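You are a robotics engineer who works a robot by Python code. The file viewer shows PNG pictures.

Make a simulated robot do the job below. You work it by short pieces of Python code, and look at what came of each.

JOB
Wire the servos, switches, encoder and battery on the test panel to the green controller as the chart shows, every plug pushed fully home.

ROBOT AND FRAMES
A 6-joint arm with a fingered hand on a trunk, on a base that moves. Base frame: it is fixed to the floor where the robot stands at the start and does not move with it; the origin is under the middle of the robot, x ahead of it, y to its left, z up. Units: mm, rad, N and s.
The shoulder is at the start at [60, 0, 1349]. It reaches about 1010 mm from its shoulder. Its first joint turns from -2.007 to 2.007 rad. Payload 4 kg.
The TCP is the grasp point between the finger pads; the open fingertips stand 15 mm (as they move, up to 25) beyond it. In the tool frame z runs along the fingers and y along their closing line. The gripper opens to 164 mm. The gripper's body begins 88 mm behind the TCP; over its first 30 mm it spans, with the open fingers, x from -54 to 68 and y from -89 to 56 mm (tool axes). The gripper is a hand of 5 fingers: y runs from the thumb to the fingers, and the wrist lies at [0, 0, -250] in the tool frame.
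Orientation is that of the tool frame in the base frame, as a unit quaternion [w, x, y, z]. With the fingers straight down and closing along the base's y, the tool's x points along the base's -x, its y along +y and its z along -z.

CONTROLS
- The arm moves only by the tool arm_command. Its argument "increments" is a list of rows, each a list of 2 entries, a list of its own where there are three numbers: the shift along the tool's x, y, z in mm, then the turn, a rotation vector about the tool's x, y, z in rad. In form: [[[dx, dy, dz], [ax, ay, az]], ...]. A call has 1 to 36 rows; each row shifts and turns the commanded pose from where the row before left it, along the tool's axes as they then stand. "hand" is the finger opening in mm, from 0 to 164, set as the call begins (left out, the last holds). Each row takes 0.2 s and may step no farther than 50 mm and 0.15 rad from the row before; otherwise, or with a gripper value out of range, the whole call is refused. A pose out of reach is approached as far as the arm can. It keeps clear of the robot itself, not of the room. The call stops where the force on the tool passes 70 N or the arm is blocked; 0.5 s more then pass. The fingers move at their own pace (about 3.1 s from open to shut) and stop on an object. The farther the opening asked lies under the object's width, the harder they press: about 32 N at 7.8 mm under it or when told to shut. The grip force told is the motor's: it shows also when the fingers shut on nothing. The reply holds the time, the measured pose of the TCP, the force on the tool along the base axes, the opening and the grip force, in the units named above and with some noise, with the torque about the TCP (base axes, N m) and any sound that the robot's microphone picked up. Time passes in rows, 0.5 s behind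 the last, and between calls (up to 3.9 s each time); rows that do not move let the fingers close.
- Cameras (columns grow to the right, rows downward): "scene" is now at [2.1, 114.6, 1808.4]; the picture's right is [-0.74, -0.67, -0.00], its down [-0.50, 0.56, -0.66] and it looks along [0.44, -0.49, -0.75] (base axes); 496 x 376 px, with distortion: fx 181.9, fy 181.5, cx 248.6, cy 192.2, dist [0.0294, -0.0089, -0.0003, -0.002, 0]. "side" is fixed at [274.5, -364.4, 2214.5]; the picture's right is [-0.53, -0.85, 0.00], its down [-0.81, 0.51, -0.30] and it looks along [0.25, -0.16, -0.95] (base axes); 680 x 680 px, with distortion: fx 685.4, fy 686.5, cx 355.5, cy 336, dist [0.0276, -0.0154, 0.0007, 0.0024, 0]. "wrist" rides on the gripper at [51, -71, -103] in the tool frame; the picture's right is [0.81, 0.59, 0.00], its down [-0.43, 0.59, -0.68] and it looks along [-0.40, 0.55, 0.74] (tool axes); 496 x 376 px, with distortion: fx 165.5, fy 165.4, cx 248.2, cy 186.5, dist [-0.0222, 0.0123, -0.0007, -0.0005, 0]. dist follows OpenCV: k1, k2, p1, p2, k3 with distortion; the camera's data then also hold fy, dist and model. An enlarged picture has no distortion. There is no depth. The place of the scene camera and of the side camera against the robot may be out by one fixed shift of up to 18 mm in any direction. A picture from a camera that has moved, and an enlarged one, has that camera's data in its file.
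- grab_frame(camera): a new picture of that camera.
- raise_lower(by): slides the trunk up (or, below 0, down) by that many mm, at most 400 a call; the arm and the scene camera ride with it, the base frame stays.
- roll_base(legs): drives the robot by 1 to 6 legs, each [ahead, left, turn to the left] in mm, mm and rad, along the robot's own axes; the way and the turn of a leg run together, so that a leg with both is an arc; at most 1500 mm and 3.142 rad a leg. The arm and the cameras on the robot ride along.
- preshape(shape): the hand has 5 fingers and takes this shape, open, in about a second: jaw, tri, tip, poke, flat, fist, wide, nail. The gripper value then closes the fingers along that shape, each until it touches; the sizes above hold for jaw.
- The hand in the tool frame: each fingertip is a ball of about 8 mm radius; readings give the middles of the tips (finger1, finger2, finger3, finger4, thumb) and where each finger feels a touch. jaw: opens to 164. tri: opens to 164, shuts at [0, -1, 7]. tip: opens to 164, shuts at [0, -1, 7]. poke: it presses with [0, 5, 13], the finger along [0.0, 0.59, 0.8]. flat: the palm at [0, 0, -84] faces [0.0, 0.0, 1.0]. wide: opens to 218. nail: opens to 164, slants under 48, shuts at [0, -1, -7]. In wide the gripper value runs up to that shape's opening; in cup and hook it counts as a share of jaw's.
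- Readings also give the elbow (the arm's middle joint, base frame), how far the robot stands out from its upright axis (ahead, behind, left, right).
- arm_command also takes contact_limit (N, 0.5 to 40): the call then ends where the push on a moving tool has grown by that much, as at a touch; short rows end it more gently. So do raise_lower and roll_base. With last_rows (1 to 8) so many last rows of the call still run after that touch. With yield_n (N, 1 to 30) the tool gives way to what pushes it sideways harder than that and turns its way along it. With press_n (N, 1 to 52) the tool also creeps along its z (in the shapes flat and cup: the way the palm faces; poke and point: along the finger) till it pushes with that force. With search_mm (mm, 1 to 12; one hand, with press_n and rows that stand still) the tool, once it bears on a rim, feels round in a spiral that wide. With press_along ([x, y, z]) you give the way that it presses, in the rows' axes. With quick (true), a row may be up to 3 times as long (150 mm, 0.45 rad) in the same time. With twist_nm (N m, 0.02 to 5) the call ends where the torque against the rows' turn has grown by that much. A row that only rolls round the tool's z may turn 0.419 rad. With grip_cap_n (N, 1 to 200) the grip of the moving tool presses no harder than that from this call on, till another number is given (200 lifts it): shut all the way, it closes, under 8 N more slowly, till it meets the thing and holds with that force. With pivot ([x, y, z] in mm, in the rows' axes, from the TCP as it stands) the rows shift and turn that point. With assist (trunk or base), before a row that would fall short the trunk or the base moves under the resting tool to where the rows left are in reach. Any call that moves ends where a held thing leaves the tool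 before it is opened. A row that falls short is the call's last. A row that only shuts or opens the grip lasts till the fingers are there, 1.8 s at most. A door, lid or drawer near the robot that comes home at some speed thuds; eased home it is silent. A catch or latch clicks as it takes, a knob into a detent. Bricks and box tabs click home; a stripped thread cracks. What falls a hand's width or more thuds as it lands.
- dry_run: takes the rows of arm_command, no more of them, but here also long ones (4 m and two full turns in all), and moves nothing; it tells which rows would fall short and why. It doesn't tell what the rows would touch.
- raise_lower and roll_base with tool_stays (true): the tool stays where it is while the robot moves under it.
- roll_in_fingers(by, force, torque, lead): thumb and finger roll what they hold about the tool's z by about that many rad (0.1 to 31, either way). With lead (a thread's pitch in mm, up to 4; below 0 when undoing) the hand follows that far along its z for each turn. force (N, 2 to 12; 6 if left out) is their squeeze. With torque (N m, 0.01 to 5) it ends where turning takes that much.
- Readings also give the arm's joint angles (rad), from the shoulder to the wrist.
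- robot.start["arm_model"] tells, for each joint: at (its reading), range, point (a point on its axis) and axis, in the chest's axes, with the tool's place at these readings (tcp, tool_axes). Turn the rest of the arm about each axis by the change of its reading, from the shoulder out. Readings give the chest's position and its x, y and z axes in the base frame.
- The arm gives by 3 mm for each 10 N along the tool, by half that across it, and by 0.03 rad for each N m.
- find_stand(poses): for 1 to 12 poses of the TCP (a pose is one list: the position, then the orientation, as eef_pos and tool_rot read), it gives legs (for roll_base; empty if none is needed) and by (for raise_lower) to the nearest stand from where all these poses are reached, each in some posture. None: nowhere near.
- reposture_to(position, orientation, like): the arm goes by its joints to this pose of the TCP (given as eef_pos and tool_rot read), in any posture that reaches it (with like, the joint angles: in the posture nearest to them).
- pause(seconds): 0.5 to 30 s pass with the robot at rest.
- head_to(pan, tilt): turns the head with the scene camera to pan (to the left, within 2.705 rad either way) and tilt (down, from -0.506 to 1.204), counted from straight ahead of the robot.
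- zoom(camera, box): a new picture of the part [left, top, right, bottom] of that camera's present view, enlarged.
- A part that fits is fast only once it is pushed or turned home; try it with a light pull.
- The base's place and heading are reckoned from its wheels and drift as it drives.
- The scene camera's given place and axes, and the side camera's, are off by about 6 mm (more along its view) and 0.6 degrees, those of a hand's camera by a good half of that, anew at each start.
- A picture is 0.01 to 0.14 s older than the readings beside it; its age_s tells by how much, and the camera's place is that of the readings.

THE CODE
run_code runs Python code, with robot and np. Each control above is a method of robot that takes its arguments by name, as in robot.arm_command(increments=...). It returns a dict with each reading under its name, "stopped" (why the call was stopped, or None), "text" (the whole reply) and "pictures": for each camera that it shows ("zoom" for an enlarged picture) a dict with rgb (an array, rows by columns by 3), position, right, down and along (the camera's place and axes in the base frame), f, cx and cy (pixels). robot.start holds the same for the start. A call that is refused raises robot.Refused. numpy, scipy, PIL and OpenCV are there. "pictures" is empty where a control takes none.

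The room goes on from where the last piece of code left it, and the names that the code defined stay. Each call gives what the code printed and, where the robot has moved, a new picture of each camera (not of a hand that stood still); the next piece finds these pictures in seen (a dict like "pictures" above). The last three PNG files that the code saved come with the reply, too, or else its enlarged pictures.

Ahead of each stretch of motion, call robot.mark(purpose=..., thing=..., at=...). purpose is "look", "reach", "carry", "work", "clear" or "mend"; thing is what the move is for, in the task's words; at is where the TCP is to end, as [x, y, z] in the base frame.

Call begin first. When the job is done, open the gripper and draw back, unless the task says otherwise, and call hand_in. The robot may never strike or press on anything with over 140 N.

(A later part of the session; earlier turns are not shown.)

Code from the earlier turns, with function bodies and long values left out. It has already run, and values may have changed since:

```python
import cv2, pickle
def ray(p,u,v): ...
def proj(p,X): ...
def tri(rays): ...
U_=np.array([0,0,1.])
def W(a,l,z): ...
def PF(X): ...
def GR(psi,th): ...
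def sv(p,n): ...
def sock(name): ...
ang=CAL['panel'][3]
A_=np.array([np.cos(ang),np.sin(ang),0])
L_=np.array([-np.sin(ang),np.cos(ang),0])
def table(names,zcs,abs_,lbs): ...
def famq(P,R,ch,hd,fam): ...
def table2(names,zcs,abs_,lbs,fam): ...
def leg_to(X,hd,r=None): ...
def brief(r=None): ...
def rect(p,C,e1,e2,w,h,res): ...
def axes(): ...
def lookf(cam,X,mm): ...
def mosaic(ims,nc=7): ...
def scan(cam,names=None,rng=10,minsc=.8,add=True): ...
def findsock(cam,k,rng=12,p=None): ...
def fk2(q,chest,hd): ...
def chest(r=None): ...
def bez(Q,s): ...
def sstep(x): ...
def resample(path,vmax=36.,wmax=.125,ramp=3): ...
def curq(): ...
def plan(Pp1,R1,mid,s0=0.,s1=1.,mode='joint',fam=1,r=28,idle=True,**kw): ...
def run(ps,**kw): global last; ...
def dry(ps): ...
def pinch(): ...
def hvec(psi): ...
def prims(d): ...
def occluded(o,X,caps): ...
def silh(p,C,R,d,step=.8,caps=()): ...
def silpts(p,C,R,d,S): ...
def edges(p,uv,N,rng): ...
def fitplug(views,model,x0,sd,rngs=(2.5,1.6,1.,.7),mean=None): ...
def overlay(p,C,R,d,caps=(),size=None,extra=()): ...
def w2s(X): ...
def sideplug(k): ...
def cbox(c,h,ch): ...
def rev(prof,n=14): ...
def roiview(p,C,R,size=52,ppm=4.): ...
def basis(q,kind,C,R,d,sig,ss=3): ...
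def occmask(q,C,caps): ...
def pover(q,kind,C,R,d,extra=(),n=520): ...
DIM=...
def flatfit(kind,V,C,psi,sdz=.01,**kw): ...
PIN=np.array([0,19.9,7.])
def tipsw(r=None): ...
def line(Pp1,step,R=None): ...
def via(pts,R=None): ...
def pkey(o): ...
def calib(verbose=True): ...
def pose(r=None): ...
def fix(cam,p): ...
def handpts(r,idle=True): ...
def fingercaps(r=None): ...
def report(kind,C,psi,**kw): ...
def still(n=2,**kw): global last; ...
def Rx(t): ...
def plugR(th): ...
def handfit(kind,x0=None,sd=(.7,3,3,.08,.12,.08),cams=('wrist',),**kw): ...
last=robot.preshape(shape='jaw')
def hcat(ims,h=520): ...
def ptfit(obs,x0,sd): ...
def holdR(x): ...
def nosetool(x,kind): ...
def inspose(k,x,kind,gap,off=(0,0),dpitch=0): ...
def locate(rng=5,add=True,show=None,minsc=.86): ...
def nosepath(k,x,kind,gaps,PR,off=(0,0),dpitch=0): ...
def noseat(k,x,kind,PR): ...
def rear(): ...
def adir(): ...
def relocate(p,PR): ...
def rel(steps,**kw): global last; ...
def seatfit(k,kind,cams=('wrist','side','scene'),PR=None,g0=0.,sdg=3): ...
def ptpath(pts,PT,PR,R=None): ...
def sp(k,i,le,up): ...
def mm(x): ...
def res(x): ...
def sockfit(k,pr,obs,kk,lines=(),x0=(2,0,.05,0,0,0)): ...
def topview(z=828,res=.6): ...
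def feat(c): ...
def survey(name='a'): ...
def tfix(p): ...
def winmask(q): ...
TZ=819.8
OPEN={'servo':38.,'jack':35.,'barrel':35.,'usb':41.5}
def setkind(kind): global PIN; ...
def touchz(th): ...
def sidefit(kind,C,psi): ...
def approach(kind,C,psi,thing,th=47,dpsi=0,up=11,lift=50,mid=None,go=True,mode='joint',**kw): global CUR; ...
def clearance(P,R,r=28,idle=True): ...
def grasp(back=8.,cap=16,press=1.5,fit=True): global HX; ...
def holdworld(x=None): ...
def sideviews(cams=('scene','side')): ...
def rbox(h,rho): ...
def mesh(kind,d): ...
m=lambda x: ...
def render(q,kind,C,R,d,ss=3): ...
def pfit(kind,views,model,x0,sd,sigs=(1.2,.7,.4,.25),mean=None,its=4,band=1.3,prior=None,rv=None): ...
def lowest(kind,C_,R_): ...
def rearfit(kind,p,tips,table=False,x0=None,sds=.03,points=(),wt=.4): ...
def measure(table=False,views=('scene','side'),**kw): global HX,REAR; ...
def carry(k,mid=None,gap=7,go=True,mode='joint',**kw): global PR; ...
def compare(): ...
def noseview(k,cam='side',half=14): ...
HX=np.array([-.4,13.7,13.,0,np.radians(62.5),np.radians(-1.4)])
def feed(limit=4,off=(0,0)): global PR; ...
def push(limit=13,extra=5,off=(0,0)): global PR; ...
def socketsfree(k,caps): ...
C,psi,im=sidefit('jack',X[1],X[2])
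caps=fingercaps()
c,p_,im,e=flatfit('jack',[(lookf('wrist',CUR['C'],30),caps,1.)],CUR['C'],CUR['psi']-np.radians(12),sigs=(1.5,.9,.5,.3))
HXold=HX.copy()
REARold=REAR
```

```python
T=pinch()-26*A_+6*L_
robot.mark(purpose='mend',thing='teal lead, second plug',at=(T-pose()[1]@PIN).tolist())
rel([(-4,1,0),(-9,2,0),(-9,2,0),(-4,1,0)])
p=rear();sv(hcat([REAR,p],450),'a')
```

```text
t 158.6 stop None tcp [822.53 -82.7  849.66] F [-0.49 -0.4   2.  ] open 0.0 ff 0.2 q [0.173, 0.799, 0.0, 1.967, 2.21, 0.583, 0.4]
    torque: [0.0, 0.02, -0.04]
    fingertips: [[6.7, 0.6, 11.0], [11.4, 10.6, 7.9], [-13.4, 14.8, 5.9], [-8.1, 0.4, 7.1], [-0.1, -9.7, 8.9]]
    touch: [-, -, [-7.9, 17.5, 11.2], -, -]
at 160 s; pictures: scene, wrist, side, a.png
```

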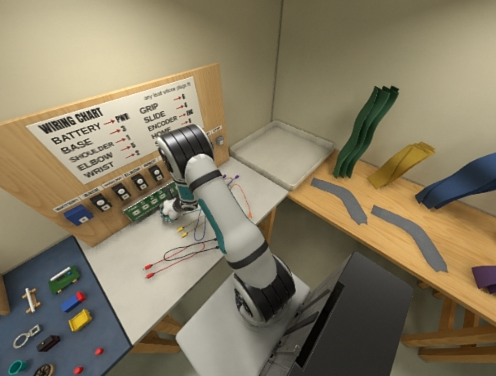

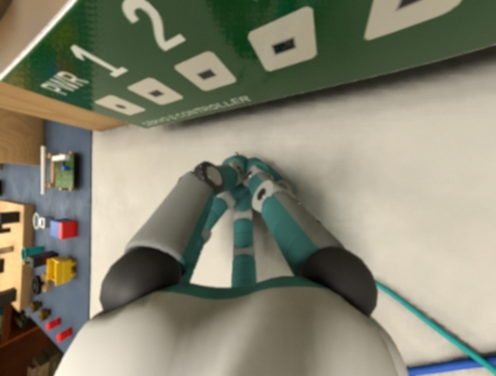

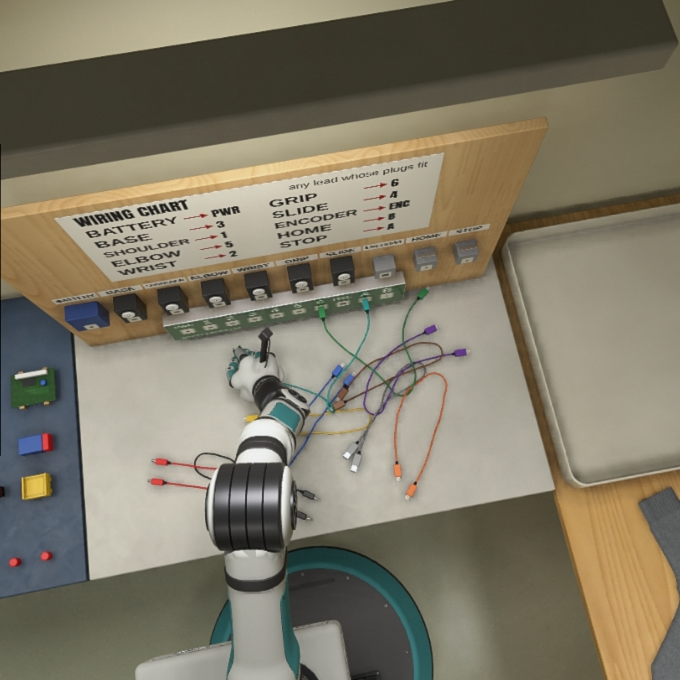

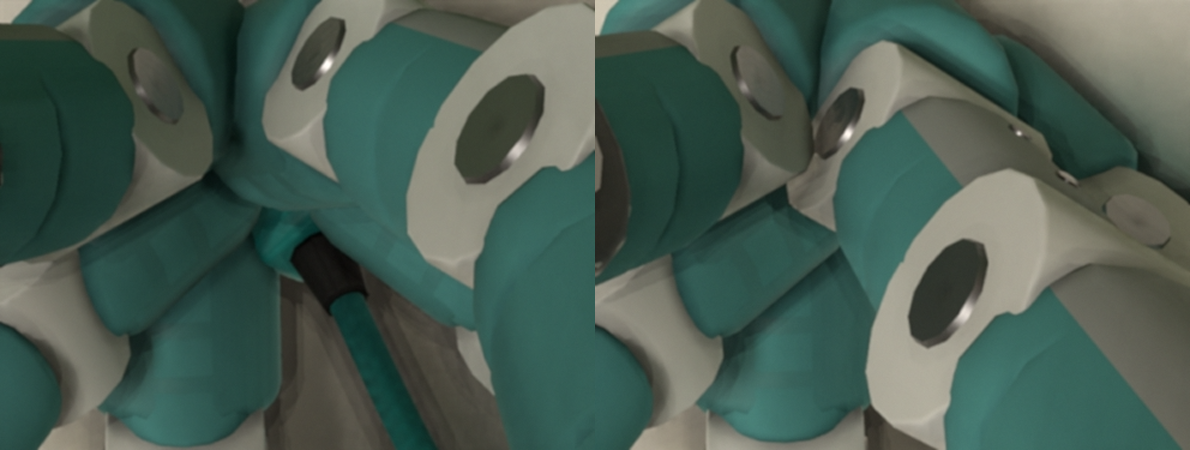

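```python
rel([(0,0,1),(0,0,2),(0,0,3),(0,0,3),(0,0,2),(0,0,0)],hand=36.5)
C0=CUR['C']-26*A_+6*L_
sv(hcat([lookf('wrist',C0,45),lookf('scene',C0,45),lookf('side',C0,50)],450),'a')
```

```text
t 160.9 stop None tcp [822.57 -82.75 859.89] F [0.47 0.72 0.2 ] open 35.4 ff 0.0 q [0.173, 0.771, 0.0, 1.976, 2.187, 0.572, 0.428]
    torque: [0.01, 0.02, 0.01]
    fingertips: [[25.0, -8.3, 6.6], [16.3, 21.2, 7.7], [-15.8, 22.4, 6.2], [-25.1, -7.9, 5.7], [0.3, -26.5, 7.3]]
at 161 s; pictures: scene, wrist, side, a.png
```

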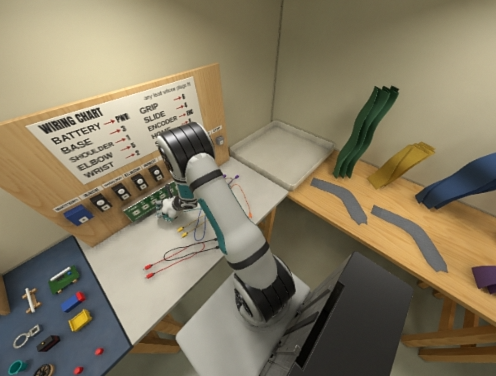

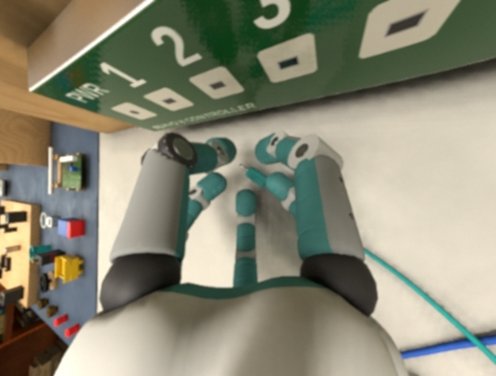

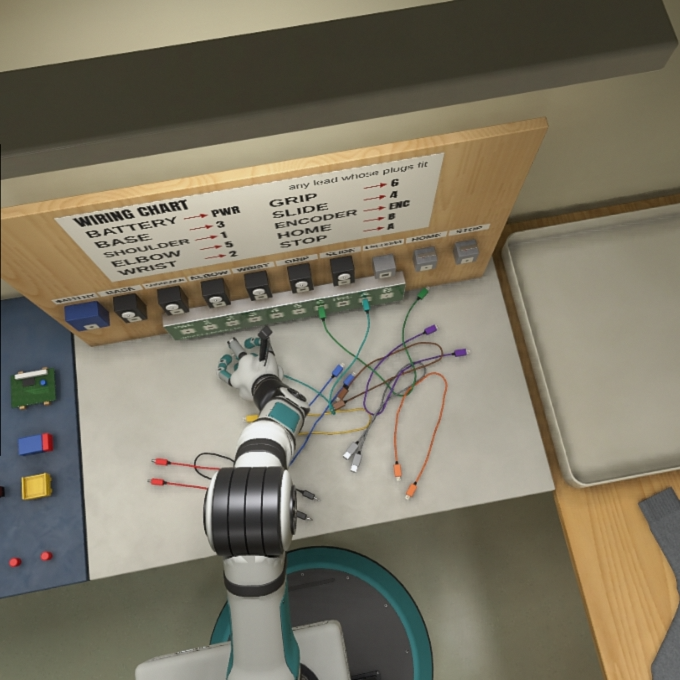

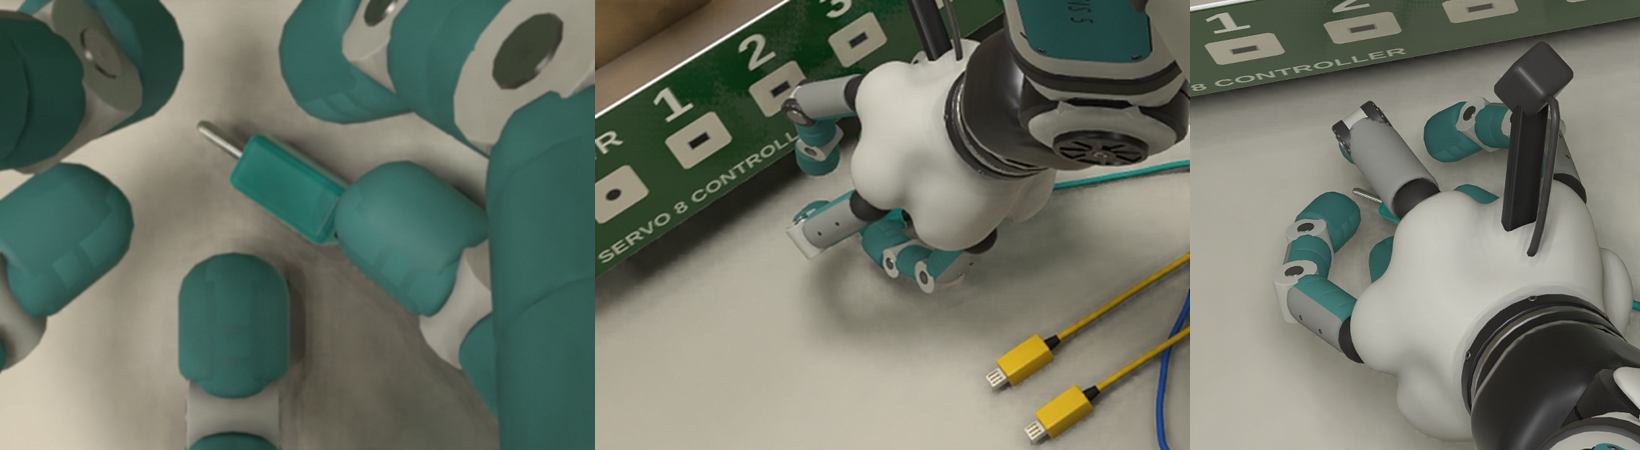

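```python
caps=fingercaps();best=[]
for da,dl in ((0,0),(3,-3),(4,-6)):
    c,p_,im,e=flatfit('jack',[(lookf('wrist',C0,30),caps,1.)],C0+da*A_+dl*L_,ang+np.radians(60),sigs=(1.8,1.1,.6,.3));print(PF(c),np.degrees(p_-ang),e);best.append((e[0][1],c,p_,im))
_,C,psi,im=min(best,key=lambda b:b[0])
for th in (46,47):
    for dp in (0,-3,-6):
        R1=GR(psi+np.radians(dp),np.radians(th));G=C-8*hvec(psi);G[2]=touchz(np.radians(th))-1.5
        print(th,dp,clearance(G-R1@PIN,R1,26.5,False),famq(G-R1@PIN,R1,*chest(),1))
sv(im[0],'a')
```

```text
[826.77 -78.61 825.5 ] 57.96695261854495 [(5053, 0.145)]
[826.78 -78.57 825.5 ] 57.892082874926444 [(4936, 0.145)]
[826.82 -78.57 825.51] 57.94910242164348 [(4835, 0.146)]
46 0 (-2.336606820611678, 6.672577786878598) [0.27 0.92 0.   1.65 1.29 0.8  0.8 ]
46 -3 (-2.336606820611678, 8.745087514457502) [0.26 0.91 0.   1.69 1.35 0.76 0.78]
46 -6 (-2.336606820611678, 10.775211064398427) [0.26 0.89 0.   1.72 1.42 0.73 0.77]
47 0 (-2.3482743706873634, 7.236106641098949) [0.27 0.93 0.   1.65 1.31 0.81 0.78]
47 -3 (-2.3482743706873634, 9.35526647363477) [0.27 0.91 0.   1.69 1.37 0.78 0.76]
47 -6 (-2.3482743706873634, 11.073230150245141) [0.26 0.9  0.   1.72 1.44 0.74 0.74]
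at 161 s; pictures: a.png
```

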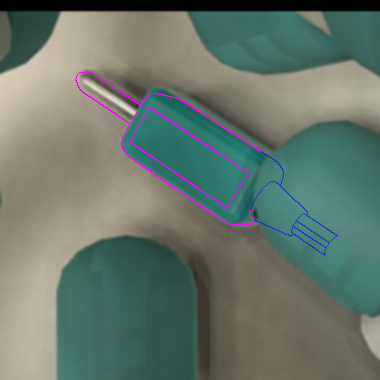

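```python
OPEN['jack']=35.
p0=pinch();T=C-8*hvec(psi);T[2]=touchz(np.radians(46.5))+11
ps=approach('jack',C,psi,'teal lead, second plug',th=46.5,dpsi=0,mid=[p0+(T-p0)/3+3*U_,p0+(T-p0)*2/3+3*U_],go=True,s1=1.)
```

```text
plan: 8 rows, margin 0.59 (end 0.61), max dq 0.01, table 9.5 (mid 10.1), panel 4.0, pitch -3..-0, q end [0.27 0.9  0.   1.67 1.29 0.81 0.81]
every row is in reach
t 162.8 stop None tcp [826.43 -78.24 859.4 ] F [ 0.21 -1.1  -0.1 ] open 33.9 ff 0.1 q [0.267, 0.897, 0.0, 1.662, 1.285, 0.812, 0.815]
    torque: [0.0, -0.02, 0.01]
    fingertips: [[24.0, -8.3, 6.5], [14.9, 20.0, 7.1], [-14.7, 20.6, 7.3], [-23.9, -7.7, 5.3], [0.8, -25.5, 7.3]]
plug [826.07 -78.76 825.5 ] 60.4 [(4583, 0.226)]
f2 [ -8.56 -14.56  14.47] f3 [-7.67 15.03 13.97] pinch [-7.07  0.29 15.61]
at 163 s; pictures: scene, wrist, side, a.png
```

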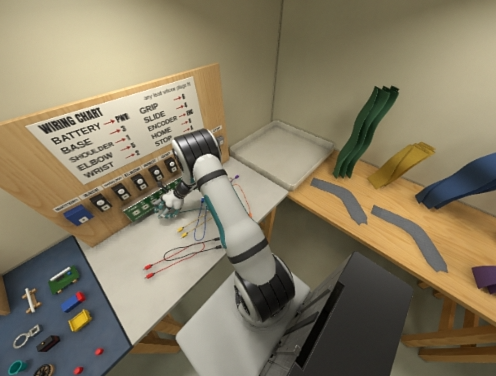

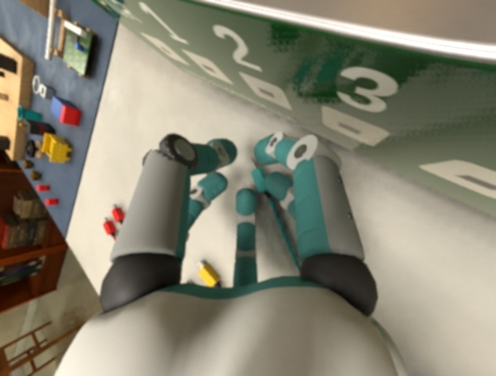

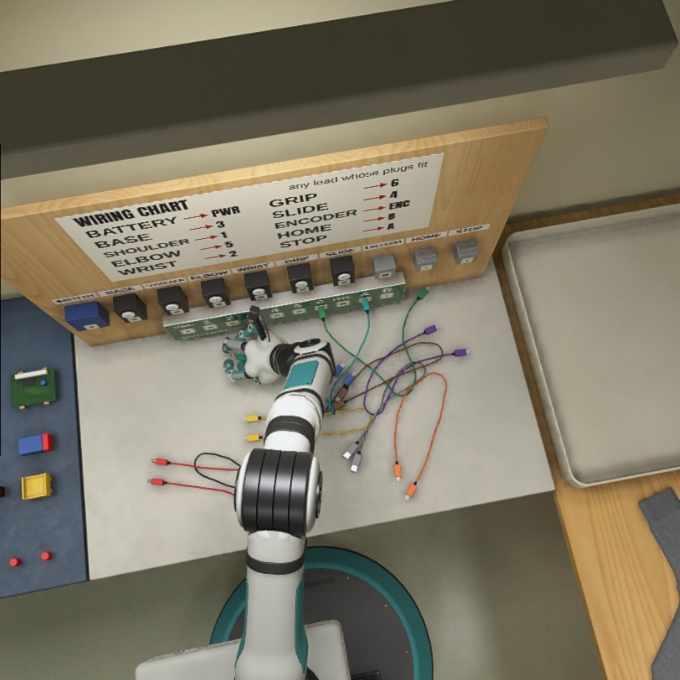

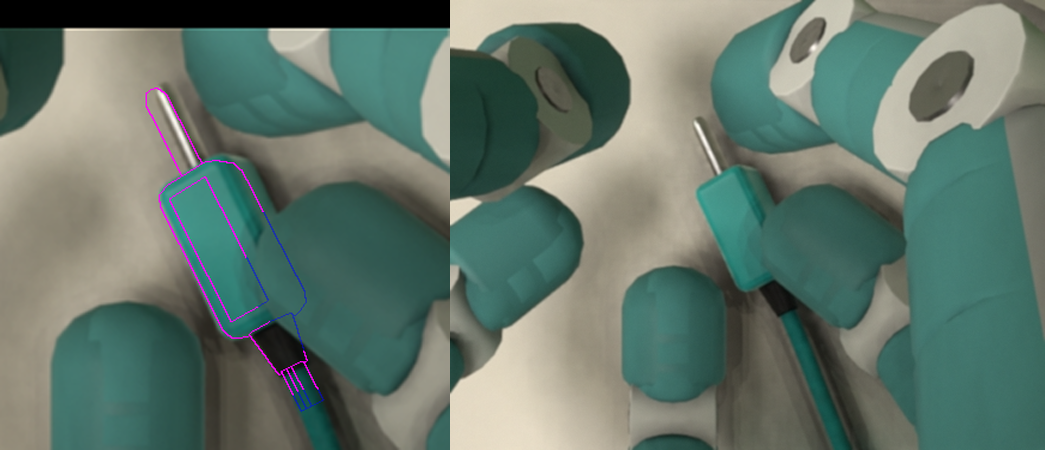

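```python
CUR['psi']=psi;CUR['C']=(CUR['C']+C)/2
grasp(back=7.5,cap=16,press=2.,fit=False);print(pinch()[2]-TZ)
measure(True)
```

```text
t 163.7 stop None tcp [826.17 -79.22 846.9 ] F [-0.6  -0.66  3.8 ] open 33.4 ff 0.1 q [0.269, 0.925, 0.0, 1.651, 1.302, 0.808, 0.792]
    torque: [-0.02, 0.07, -0.01]
    fingertips: [[24.0, -8.3, 6.5], [15.5, 19.2, 6.5], [-14.7, 19.4, 5.6], [-23.9, -7.7, 5.3], [0.8, -25.5, 7.3]]
    touch: [-, [14.3, 25.5, 11.5], [-14.2, 25.6, 10.9], -, -]
t 165.9 stop None tcp [825.53 -78.52 845.22] F [0.47 0.18 0.2 ] open 4.1 ff 15.9 q [0.269, 0.927, 0.0, 1.651, 1.304, 0.808, 0.789]
    mean force: [0.06, -0.11, 1.27]
    torque: [0.03, -0.02, -0.03]
    fingertips: [[8.3, 2.3, 5.6], [11.8, 11.8, 5.3], [-11.0, 11.9, 4.7], [-6.4, 1.9, 7.9], [-0.2, -4.0, 6.5]]
    touch: [-, [9.1, 9.8, 5.3], [-6.9, 8.9, 5.4], -, -]
7.117248995691057
hold [ 0.33 12.92 13.01] roll,slant,yaw [-0.21 59.24 -0.22] nose [ 0.43 -0.38 35.35] priors [-1.62  0.24 -1.  ] [(1844, 0.178)]
at 166 s; pictures: scene, wrist, side, a.png
```

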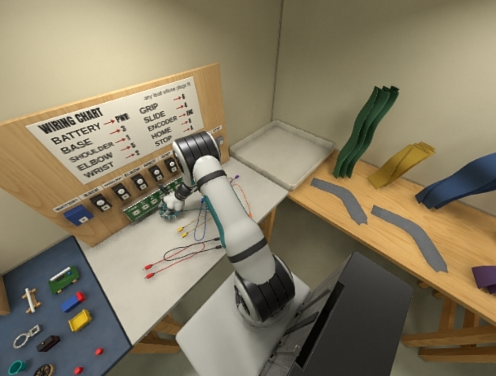

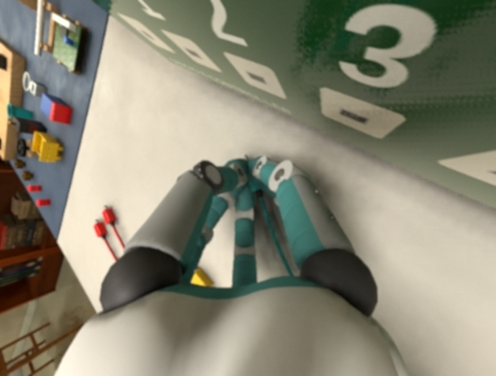

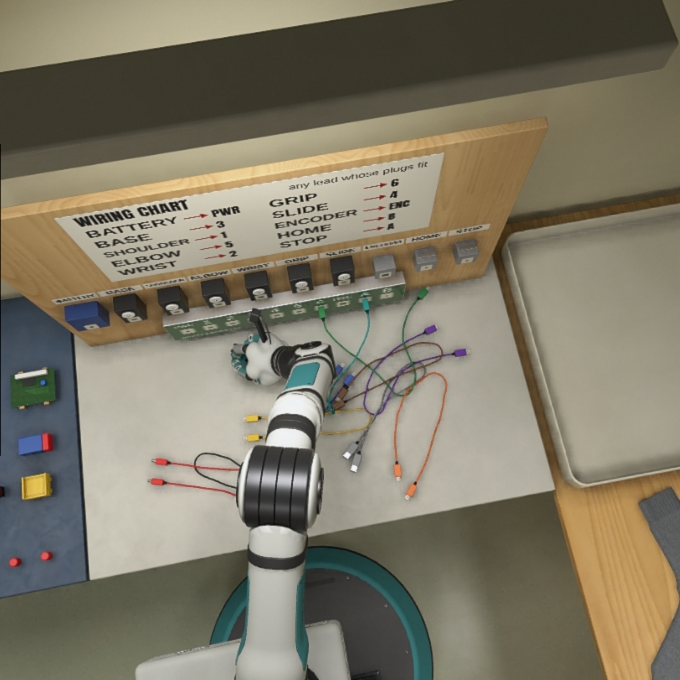

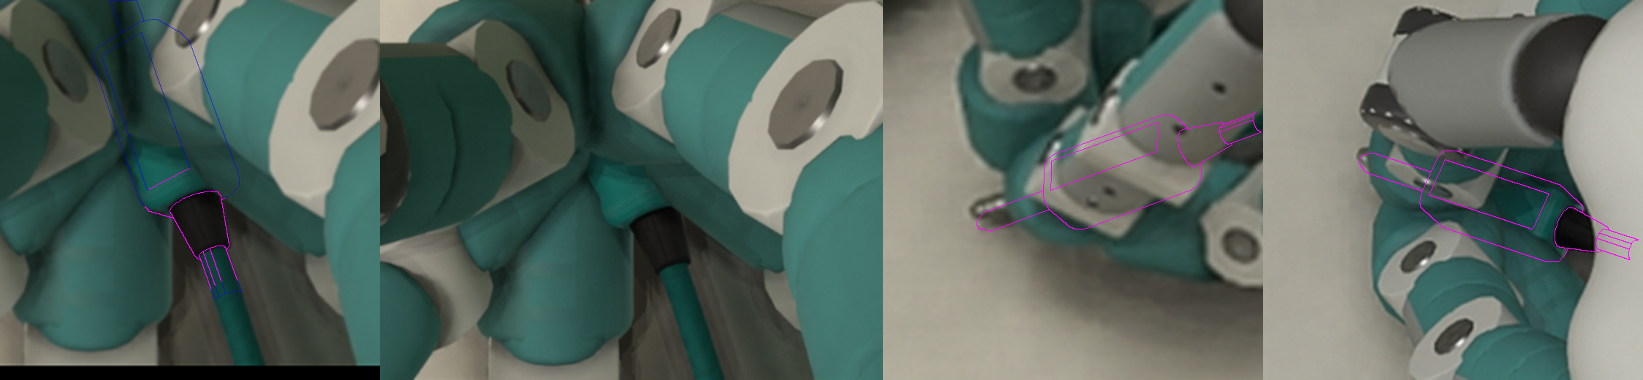

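```python
def tipviews(cams=('scene','side'),size=20,n=400,x=None):
    x=HX if x is None else x;C_,R_=holdworld(x);kind=CUR['kind'];N=C_+(12+DIM[kind][4])*R_[:,0];ims=[];global TV;TV={}
    for c_ in cams:
        p=lookf(c_,N,14)
        if p is None: continue
        q=roiview(p,N-4*R_[:,0],R_,size=size,ppm=n/size);TV[c_]=q
        ims+=[q['rgb'],pover(q,kind,C_,R_,DIM[kind],n=n)]
        print(c_,q['rgb'].shape,'model tip at',proj(q,N),'per mm up',proj(q,N+U_)-proj(q,N),'per mm left',proj(q,N+R_[:,1])-proj(q,N),'per mm ahead',proj(q,N+R_[:,0])-proj(q,N))
    return ims
sv(hcat(tipviews(),400),'a')
```

```text
scene (400, 400, 3) model tip at [188.69 203.46] per mm up [-4.22 -6.36] per mm left [-0.39  9.34] per mm ahead [-10.81   3.96]
side (400, 400, 3) model tip at [189.21 196.12] per mm up [-2.18 -3.33] per mm left [-5.01 10.87] per mm ahead [-10.28  -3.38]
at 166 s; pictures: a.png
```

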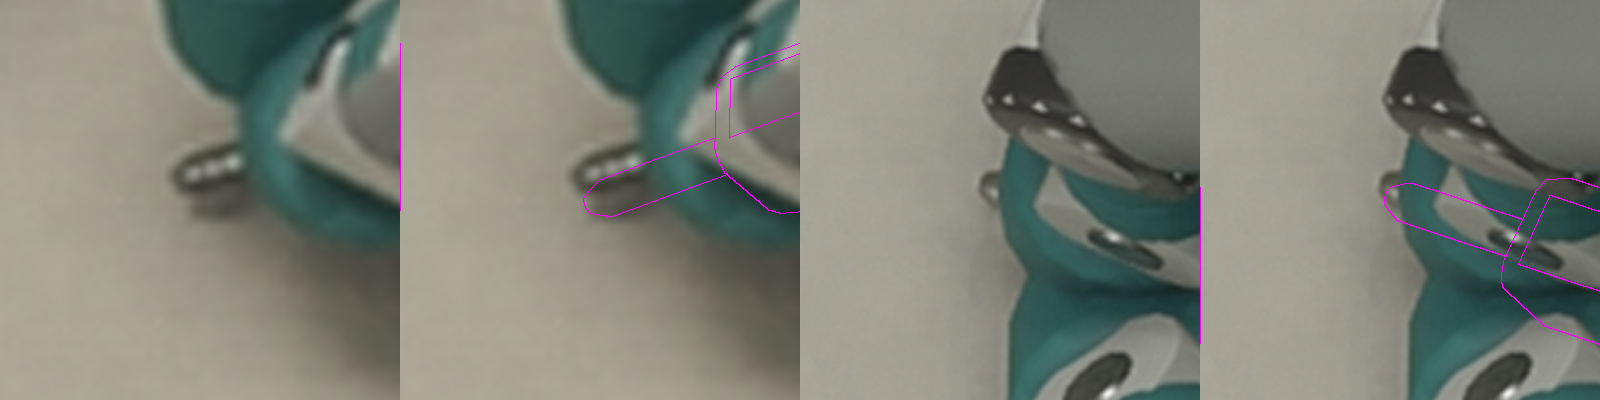

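```python
def tipfit(ds,table=False,s=.5,sds=.15):
    "ds: {cam:(du,dv)} shift of the real nose from the model's in tipviews"
    global HX
    kind=CUR['kind'];C_,R_=holdworld();Xn=np.array([12+DIM[kind][4],0,0]);N=C_+R_@Xn
    pts=[(TV[c],Xn,proj(TV[c],N)+np.array(d),s) for c,d in ds.items()]
    x0=HX.copy();HX,im=rearfit(kind,REAR,last['fingertips'],table=table,x0=x0,sds=sds,points=pts)
    print('lowest',lowest(kind,*holdworld())-TZ);return im
im=tipfit({'scene':(-12,-25),'side':(-5,-9)})
sv(hcat([im]+tipviews()[1::2],450),'a')
```

```text
hold [ 0.53 13.67 13.59] roll,slant,yaw [ 0.27 53.27 -1.08] nose [ 1.02 -1.88 34.42] priors [-0.39  0.5   0.12  1.83  0.04 -0.79] [(1894, 0.316)]
lowest -0.45234983621082847
scene (400, 400, 3) model tip at [188.41 202.61] per mm up [-4.1  -6.17] per mm left [-0.61  9.04] per mm ahead [-11.09   3.11]
side (400, 400, 3) model tip at [189.05 195.6 ] per mm up [-2.15 -3.28] per mm left [-5.12 10.6 ] per mm ahead [-10.45  -3.9 ]
at 166 s; pictures: a.png
```

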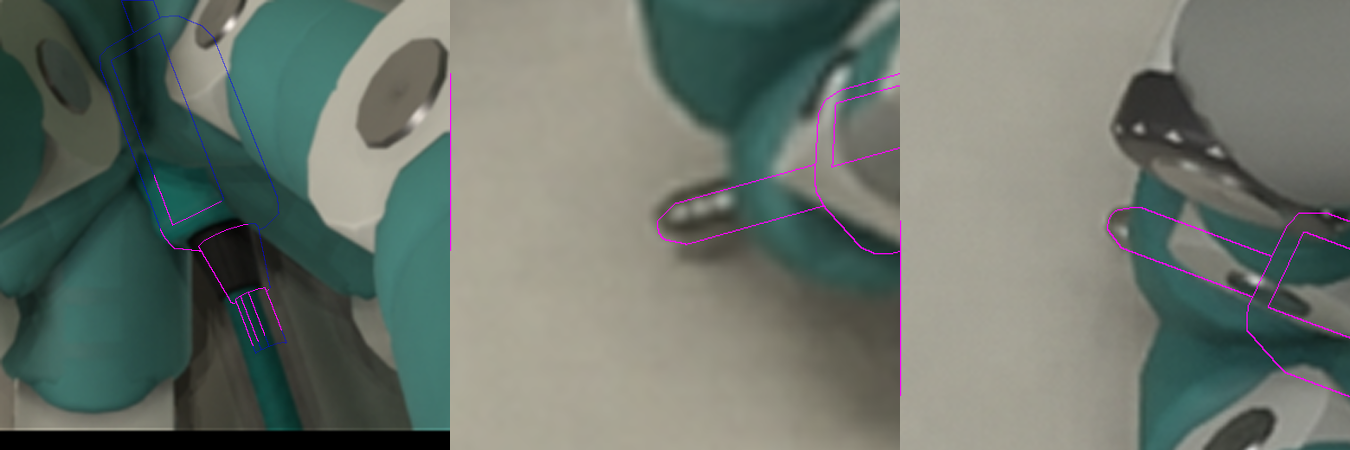

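```python
PR=locate(add=False,show='m')
```

```text
located by ['PWR', '1', '2', '3'] shift [-0.83  0.32 -0.15] turn mrad [ 0.4  -0.27 -0.41] sd [0.14 0.13 0.19] chi 0.31
at 166 s; pictures: m.png
```

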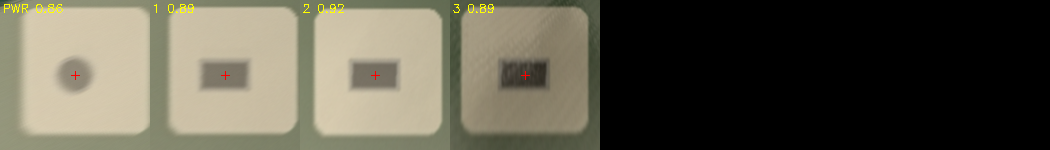

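```python
o=scan('scene',['PWR','1','2','BATTERY','BASE','SHOULDER'],add=False);o2=scan('side',['PWR','1','2','3','4'],add=False)
p=lookf('scene',holdworld()[0],16);p2=lookf('wrist',holdworld()[0]-holdworld()[1][:,0]*14,12)
sv(hcat([p,p2],600),'a')
```

```text
scene [('PWR', 0.1, 0.3), ('1', 0.1, 0.1), ('2', -0.0, 0.2), ('BATTERY', 0.2, 0.2), ('BASE', -0.0, 0.2), ('SHOULDER', -0.0, 0.4)]
side [('PWR', -0.0, 0.0), ('1', -0.0, 0.5), ('2', 0.0, 0.1), ('4', 0.0, 0.3)]
at 166 s; pictures: a.png
```

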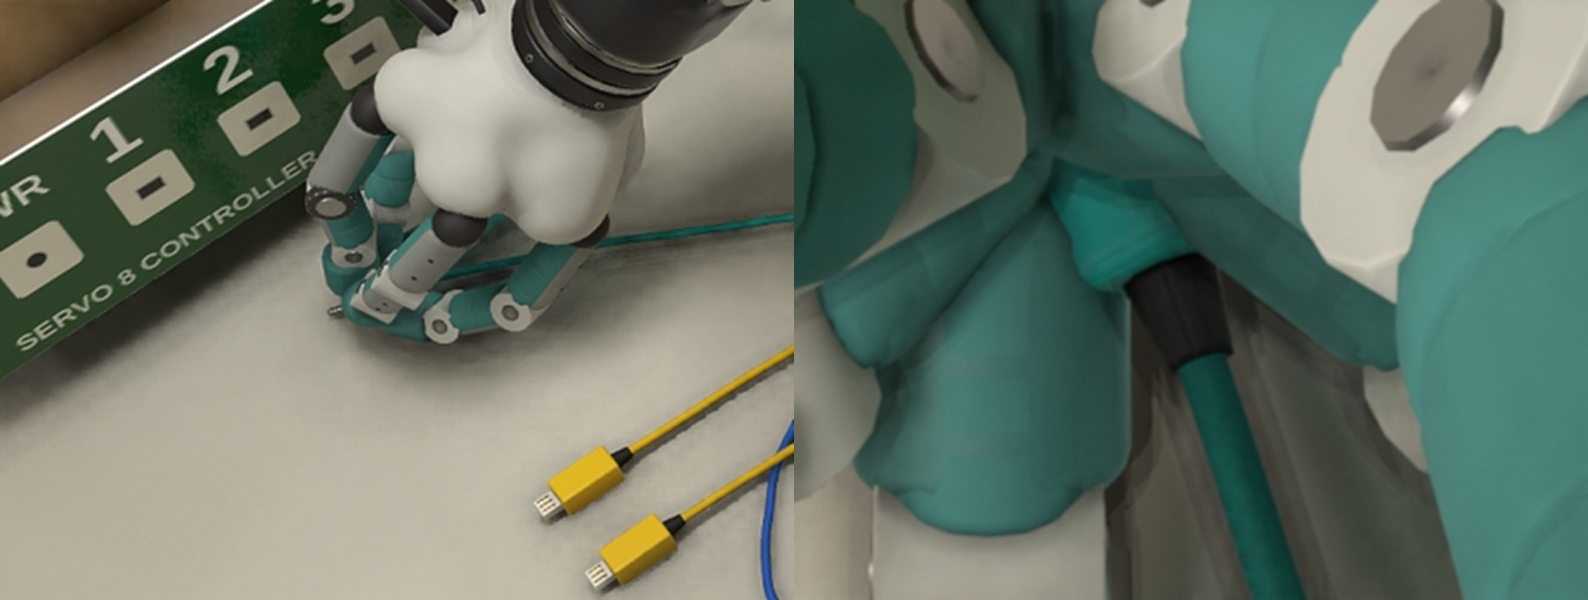

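```python
def holdfit(points=(),x0=None,sdy=.06,sds=.15,table=False,PRx=None,p=None,wt=.4,sdF=.7,sigs=(.9,.5,.35,.2)):
    kind=CUR['kind'];p=p or rear();q0=tfix(p);P,R=PRx or pose();t=np.array(last['fingertips']);F=((t[0]+t[3])/2+np.array([0,2.5,7.]))/2;H=DIM[kind][2]
    m=lambda x:(x[:3],holdR(x),DIM[kind])
    def prior(x):
        C_,R_,_=m(x);o=[((F-C_)@R_[:,2]-H/2-7.9)/sdF,((C_-R_[:,0]*7)[0]-.1-.3*(t[1,0]+t[2,0])/2)/.5]
        if table: o.append((lowest(kind,P+R@C_,R@R_)-TZ)/.4)
        for pic,X,uv,s in points: 
            Y=P+R@(C_+R_@np.array(X));o+=list((proj(pic,Y)-uv)/pic['f']*np.linalg.norm(Y-pic['position'])/s)
        return o
    def rv(p,C,R):
        q=roiview(p,C-R[:,0]*13,R,size=34,ppm=5.5);q['ok']&=winmask(q)
        u,v=proj(q,t[2]+[3,0,0]);mk=np.zeros(q['ok'].shape,np.uint8);cv2.circle(mk,(int(u),int(v)),int(5.5*q['ppm']),1,-1);q['ok']&=mk==0
        return q
    x0=HX if x0 is None else x0;mean=np.array([0,15,12,0,x0[4],0])
    x,e,s_,Qs=pfit(kind,[(q0,(),wt)],m,x0,[2,5,5,.06,sds,sdy],sigs=sigs,mean=mean,prior=prior,rv=rv)
    print('hold',x[:3],'roll,slant,yaw',np.degrees(x[3:]),'nose',nosetool(x,kind),'priors',np.array(prior(x)),e,'low',round(lowest(kind,P+R@x[:3],R@holdR(x))-TZ,2))
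    return x,pover(Qs[0],kind,*m(x))
HX1=np.r_[0.33,12.92,13.01,np.radians([-0.21,59.24,-0.22])];HX=HX1.copy();tipviews()
Xn=np.array([26.,0,0]);N=holdworld()[0]+holdworld()[1]@Xn
PT=[(TV[c],Xn,proj(TV[c],N)+np.array(d),.25) for c,d in {'scene':(-12,-25),'side':(-5,-9)}.items()]
Nt=tri([ray(q,*uv) for q,_,uv,_ in PT]);print('tip',Nt)
ims=[]
x,im=holdfit(PT,HX1,PRx=PR);ims.append(im);xa=x
x,im=holdfit(PT,HX1,PRx=PR,sdF=3);ims.append(im);xb=x
x,im=holdfit((),HX1,PRx=PR,sdF=3);ims.append(im)
sv(hcat(ims,520),'a')
```

```text
scene (400, 400, 3) model tip at [188.69 203.46] per mm up [-4.22 -6.36] per mm left [-0.39  9.34] per mm ahead [-10.81   3.96]
side (400, 400, 3) model tip at [189.22 196.11] per mm up [-2.18 -3.33] per mm left [-5.01 10.87] per mm ahead [-10.28  -3.38]
tip (array([ 762.76, -354.31,  825.29]), [0.00891371135043823, 0.008913711350241901])
hold [ 0.69 14.32 13.29] roll,slant,yaw [-2.06 48.01 -1.12] nose [ 1.2  -3.07 32.61] priors [-0.24  0.67 -0.01  0.57 -0.06 -0.36] [(1697, 0.393)] low -0.11
hold [ 0.95 11.81 11.93] roll,slant,yaw [-0.6  56.15 -1.5 ] nose [ 1.63 -2.67 33.51] priors [-0.9   1.1  -0.25  1.64 -0.09 -1.46] [(1822, 0.192)] low 1.43
hold [ 0.4  13.11 12.82] roll,slant,yaw [-0.32 61.74  0.49] nose [ 0.18  0.8  35.72] priors [-0.35  0.49] [(1819, 0.185)] low -0.97
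at 166 s; pictures: a.png
```

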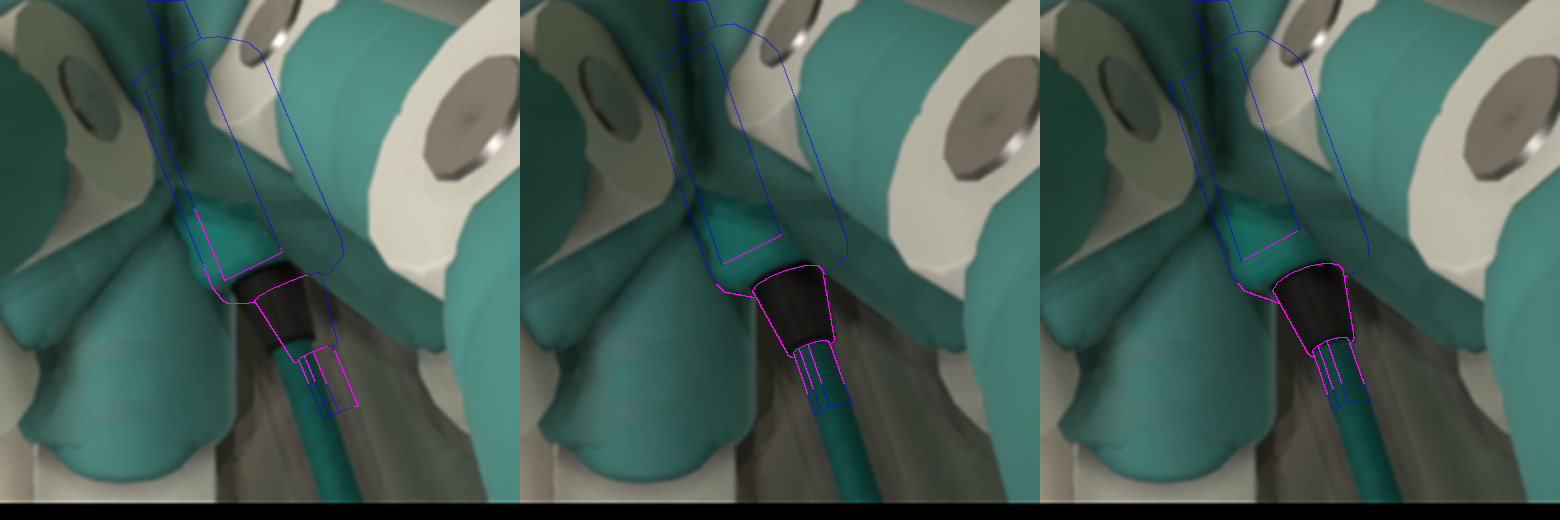

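```python
HX=xb.copy()
mid=lambda p0,T:[p0+190*U_-50*A_,T-150*A_+40*U_+40*L_]
ps=carry('STOP',mid=mid,gap=8,go=False)
for P,R in ps[::2]: print(PF(P+R@PIN),np.round(clearance(P,R,10,False),1))
sv(hcat([lookf('side',sock('STOP'),60),lookf('scene',sock('HOME'),80)],500),'a')
```

```text
plan: 20 rows, margin 0.58 (end 0.71), max dq 0.02, table 0.4 (mid 52.8), panel 8.4, pitch -3..6, q end [0.83 0.85 0.   1.33 1.34 0.7  1.32]
every row is in reach
[819.62 -85.21 833.67] [8.5 9. ]
[805.83 -96.9  878.86] [53.7 19.6]
[ 786.41 -138.78  930.31] [105.   52.1]
[ 770.72 -195.61  966.19] [140.6  74.8]
[ 759.63 -258.73  991.13] [165.4  90.3]
[ 753.66 -324.96 1008.26] [182.1  97.5]
[ 754.19 -392.85 1019.  ] [192.3  99.1]
[ 764.63 -460.96 1023.35] [196.2  90.3]
[ 793.69 -523.82 1019.32] [191.7  62.9]
[ 831.85 -551.91 1009.82] [182.2  23.2]
at 166 s; pictures: scene, wrist, side, a.png
```

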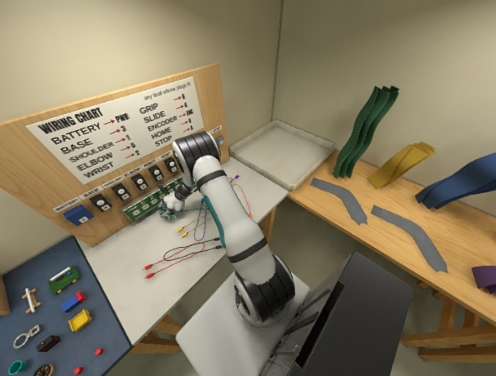

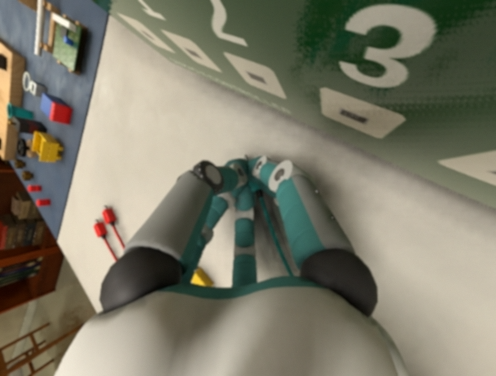

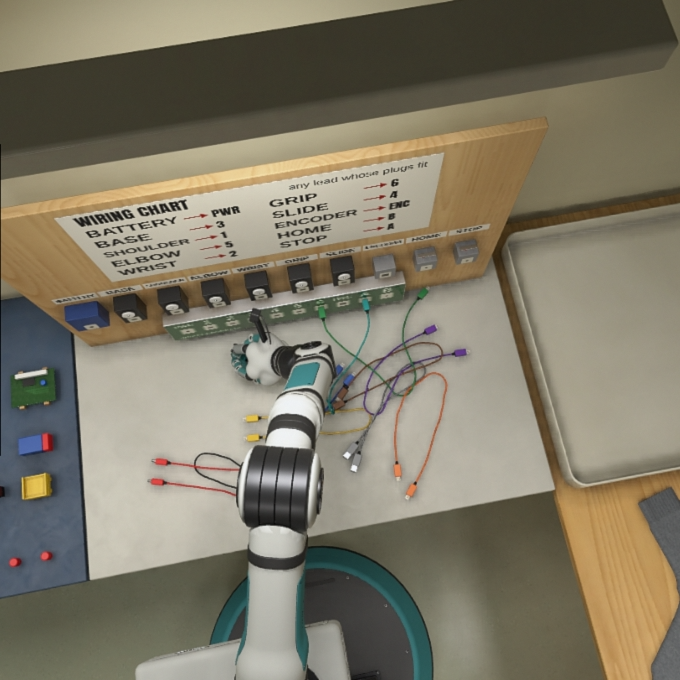

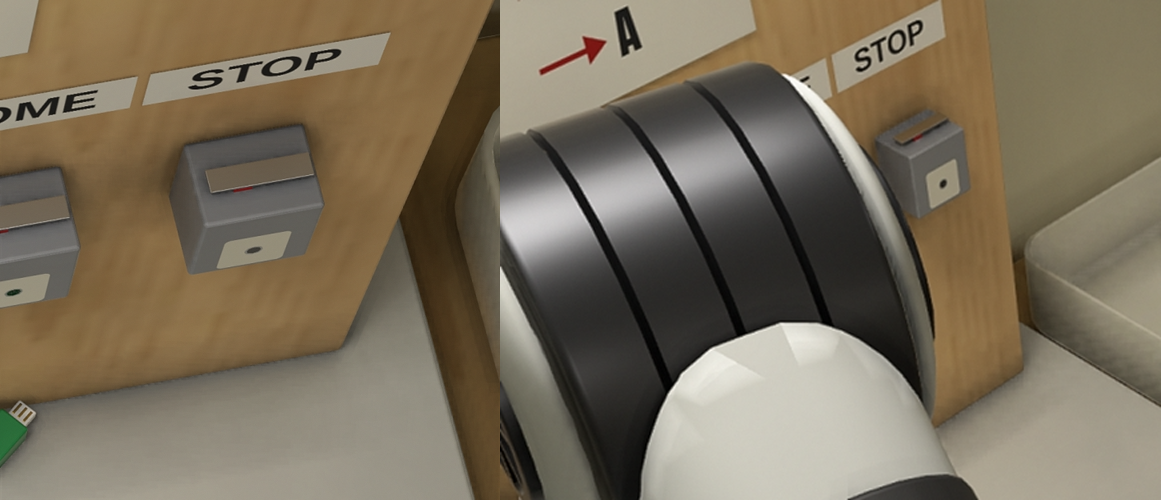

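```python
ps=carry('STOP',mid=mid,gap=8,go=True)
```

```text
plan: 20 rows, margin 0.58 (end 0.71), max dq 0.02, table 0.4 (mid 52.8), panel 8.4, pitch -3..6, q end [0.83 0.85 0.   1.33 1.34 0.7  1.32]
every row is in reach
t 171.0 stop None tcp [ 842.17 -552.47 1029.37] F [-0.7   0.16  0.1 ] open 4.1 ff 15.8 q [0.822, 0.836, 0.0, 1.339, 1.347, 0.695, 1.307]
    torque: [-0.02, 0.02, 0.02]
    fingertips: [[8.3, 2.3, 5.6], [11.8, 11.8, 5.3], [-11.0, 11.9, 4.7], [-6.4, 1.9, 7.9], [-0.2, -4.0, 6.5]]
    touch: [-, [8.2, 9.9, 5.1], -, -, -]
located by ['WRIST', 'GRIP', 'STOP'] shift [-0.26 -0.7  -0.21] turn mrad [ 0.81 -0.24 -0.35] sd [0.42 0.15 0.57] chi 0.17
nose in, left, up [-8.86  0.82  1.87] yaw, pitch [-0.02  0.27]
at 174 s; pictures: scene, wrist, side, a.png
```

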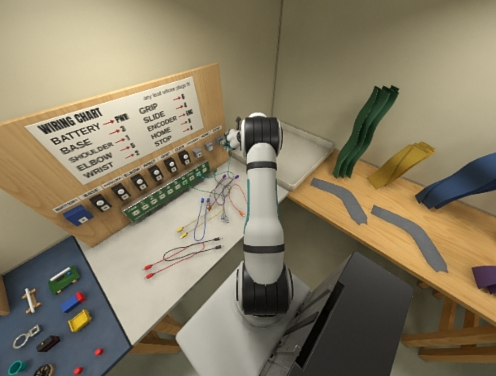

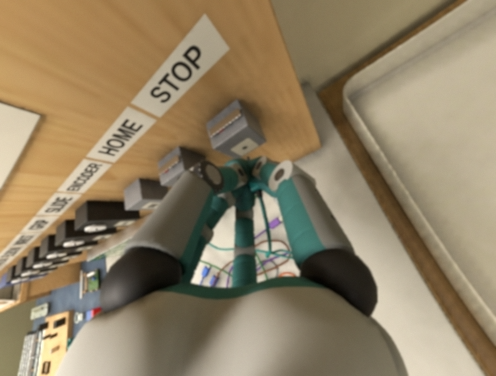

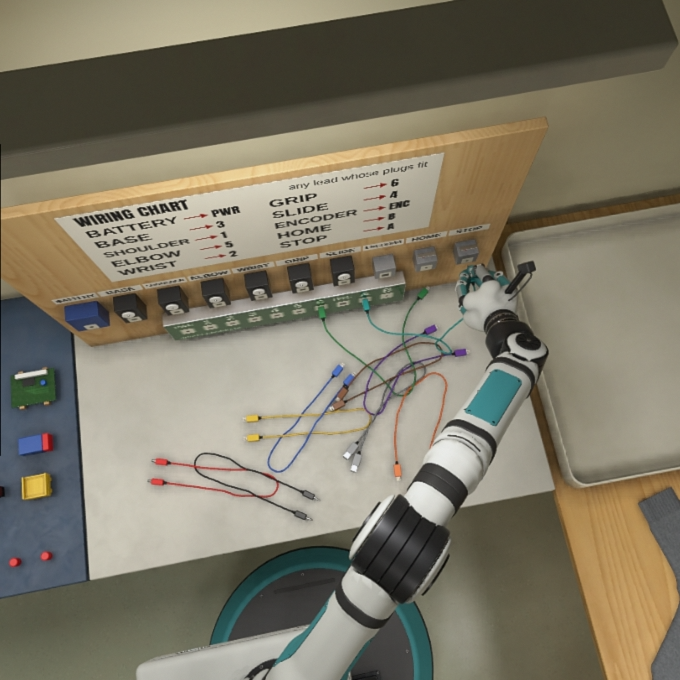

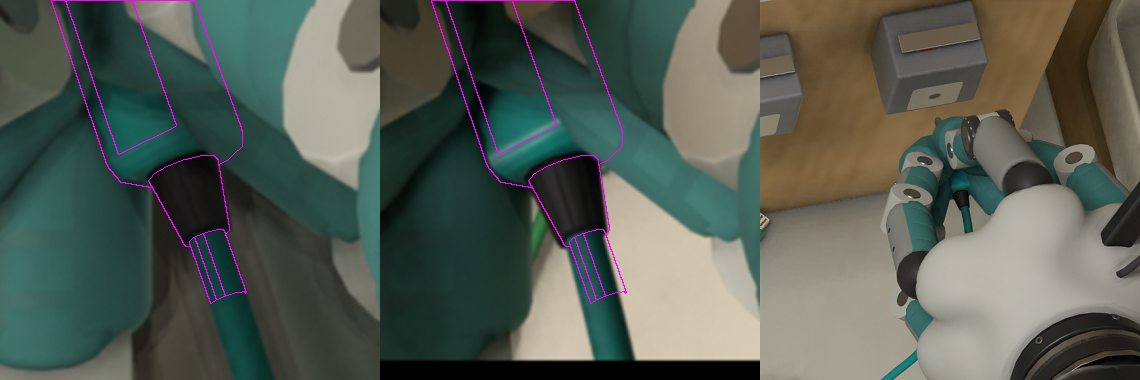

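```python
def tipviews(cams=('scene','side'),size=20,n=400,x=None,PRx=None):
    x=HX if x is None else x;P,R=PRx or pose();C_,R_=P+R@x[:3],R@holdR(x);kind=CUR['kind'];N=C_+(12+DIM[kind][4])*R_[:,0];ims=[];global TV,TN;TV={};TN=N
    for c_ in cams:
        p=lookf(c_,N,14)
        if p is None: continue
        q=roiview(p,N-4*R_[:,0],R_,size=size,ppm=n/size);TV[c_]=q
        ims+=[q['rgb'],pover(q,kind,C_,R_,DIM[kind],n=n)]
        print(c_,'model tip at',proj(q,N),'per mm up',proj(q,N+U_)-proj(q,N),'left',proj(q,N+R_[:,1])-proj(q,N),'ahead',proj(q,N+R_[:,0])-proj(q,N))
    return ims
def tips(ds,s=.3): return [(TV[c],np.array([12+DIM[CUR['kind']][4],0,0]),proj(TV[c],TN)+np.array(d),s) for c,d in ds.items()]
sv(hcat(tipviews(PRx=PR),400),'a')
x,im=holdfit((),HX,PRx=PR,sds=.01,sdF=3)
```

```text
scene model tip at [190.37 194.21] per mm up [ -1.52 -11.65] left [-10.06   5.83] ahead [-9.12 -5.29]
side model tip at [196.79 188.88] per mm up [ 1.75 -4.68] left [-11.4    2.03] ahead [ -2.71 -10.61]
hold [ 0.59 12.18 12.9 ] roll,slant,yaw [-0.91 56.48 -2.52] nose [ 1.73 -2.16 34.55] priors [-0.61  0.12] [(1791, 0.3)] low 186.53
at 174 s; pictures: a.png
```

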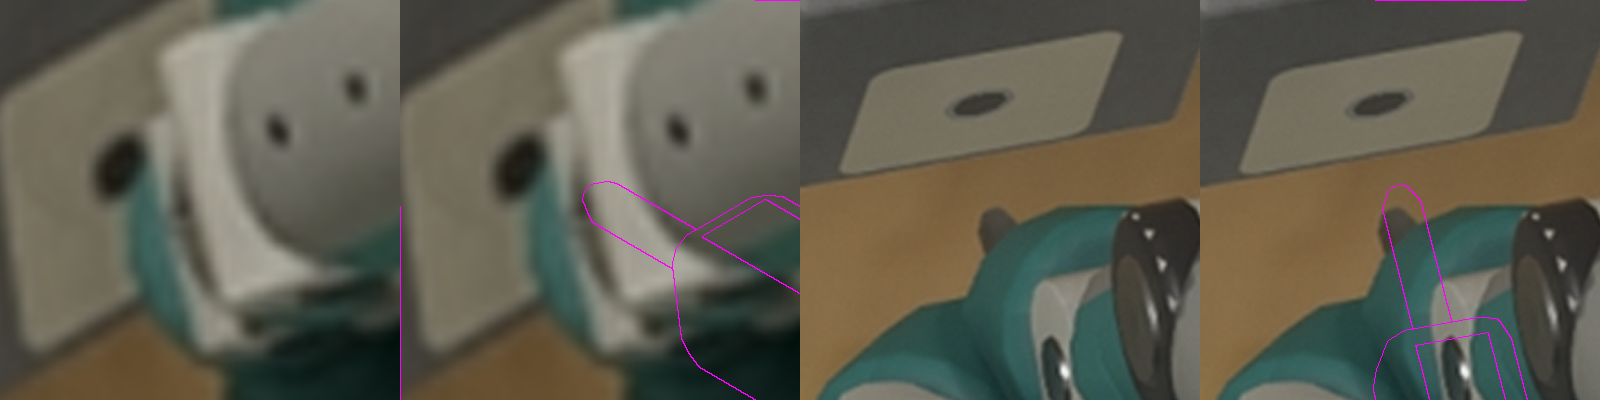

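```python
PT=tips({'side':(-5,22)},.2)
x,im=holdfit(PT,HX,PRx=PR,sds=.2,sdF=3)
x2,im2=holdfit((),HX,PRx=PR,sds=.2,sdF=3)
sv(hcat([im,im2,tipviews(('side',),x=x,PRx=PR)[1]],500),'a')
noseat('STOP',x,'jack',PR)
```

```text
hold [ 0.9  13.27 13.06] roll,slant,yaw [-0.11 62.68 -2.23] nose [ 1.91  1.35 36.14] priors [-0.27  0.82 -0.24  0.09] [(1785, 0.298)] low 184.54
hold [ 0.54 13.   12.8 ] roll,slant,yaw [-0.47 62.3  -0.85] nose [ 0.93  0.91 35.81] priors [-0.39  0.44] [(1804, 0.295)] low 184.97
side model tip at [196.67 189.16] per mm up [ 1.8 -4.8] left [-11.75   1.93] ahead [ -2.83 -10.34]
nose in, left, up [-8.89  0.57 -2.94] yaw, pitch [-0.71 -6.26]
at 174 s; pictures: a.png
```

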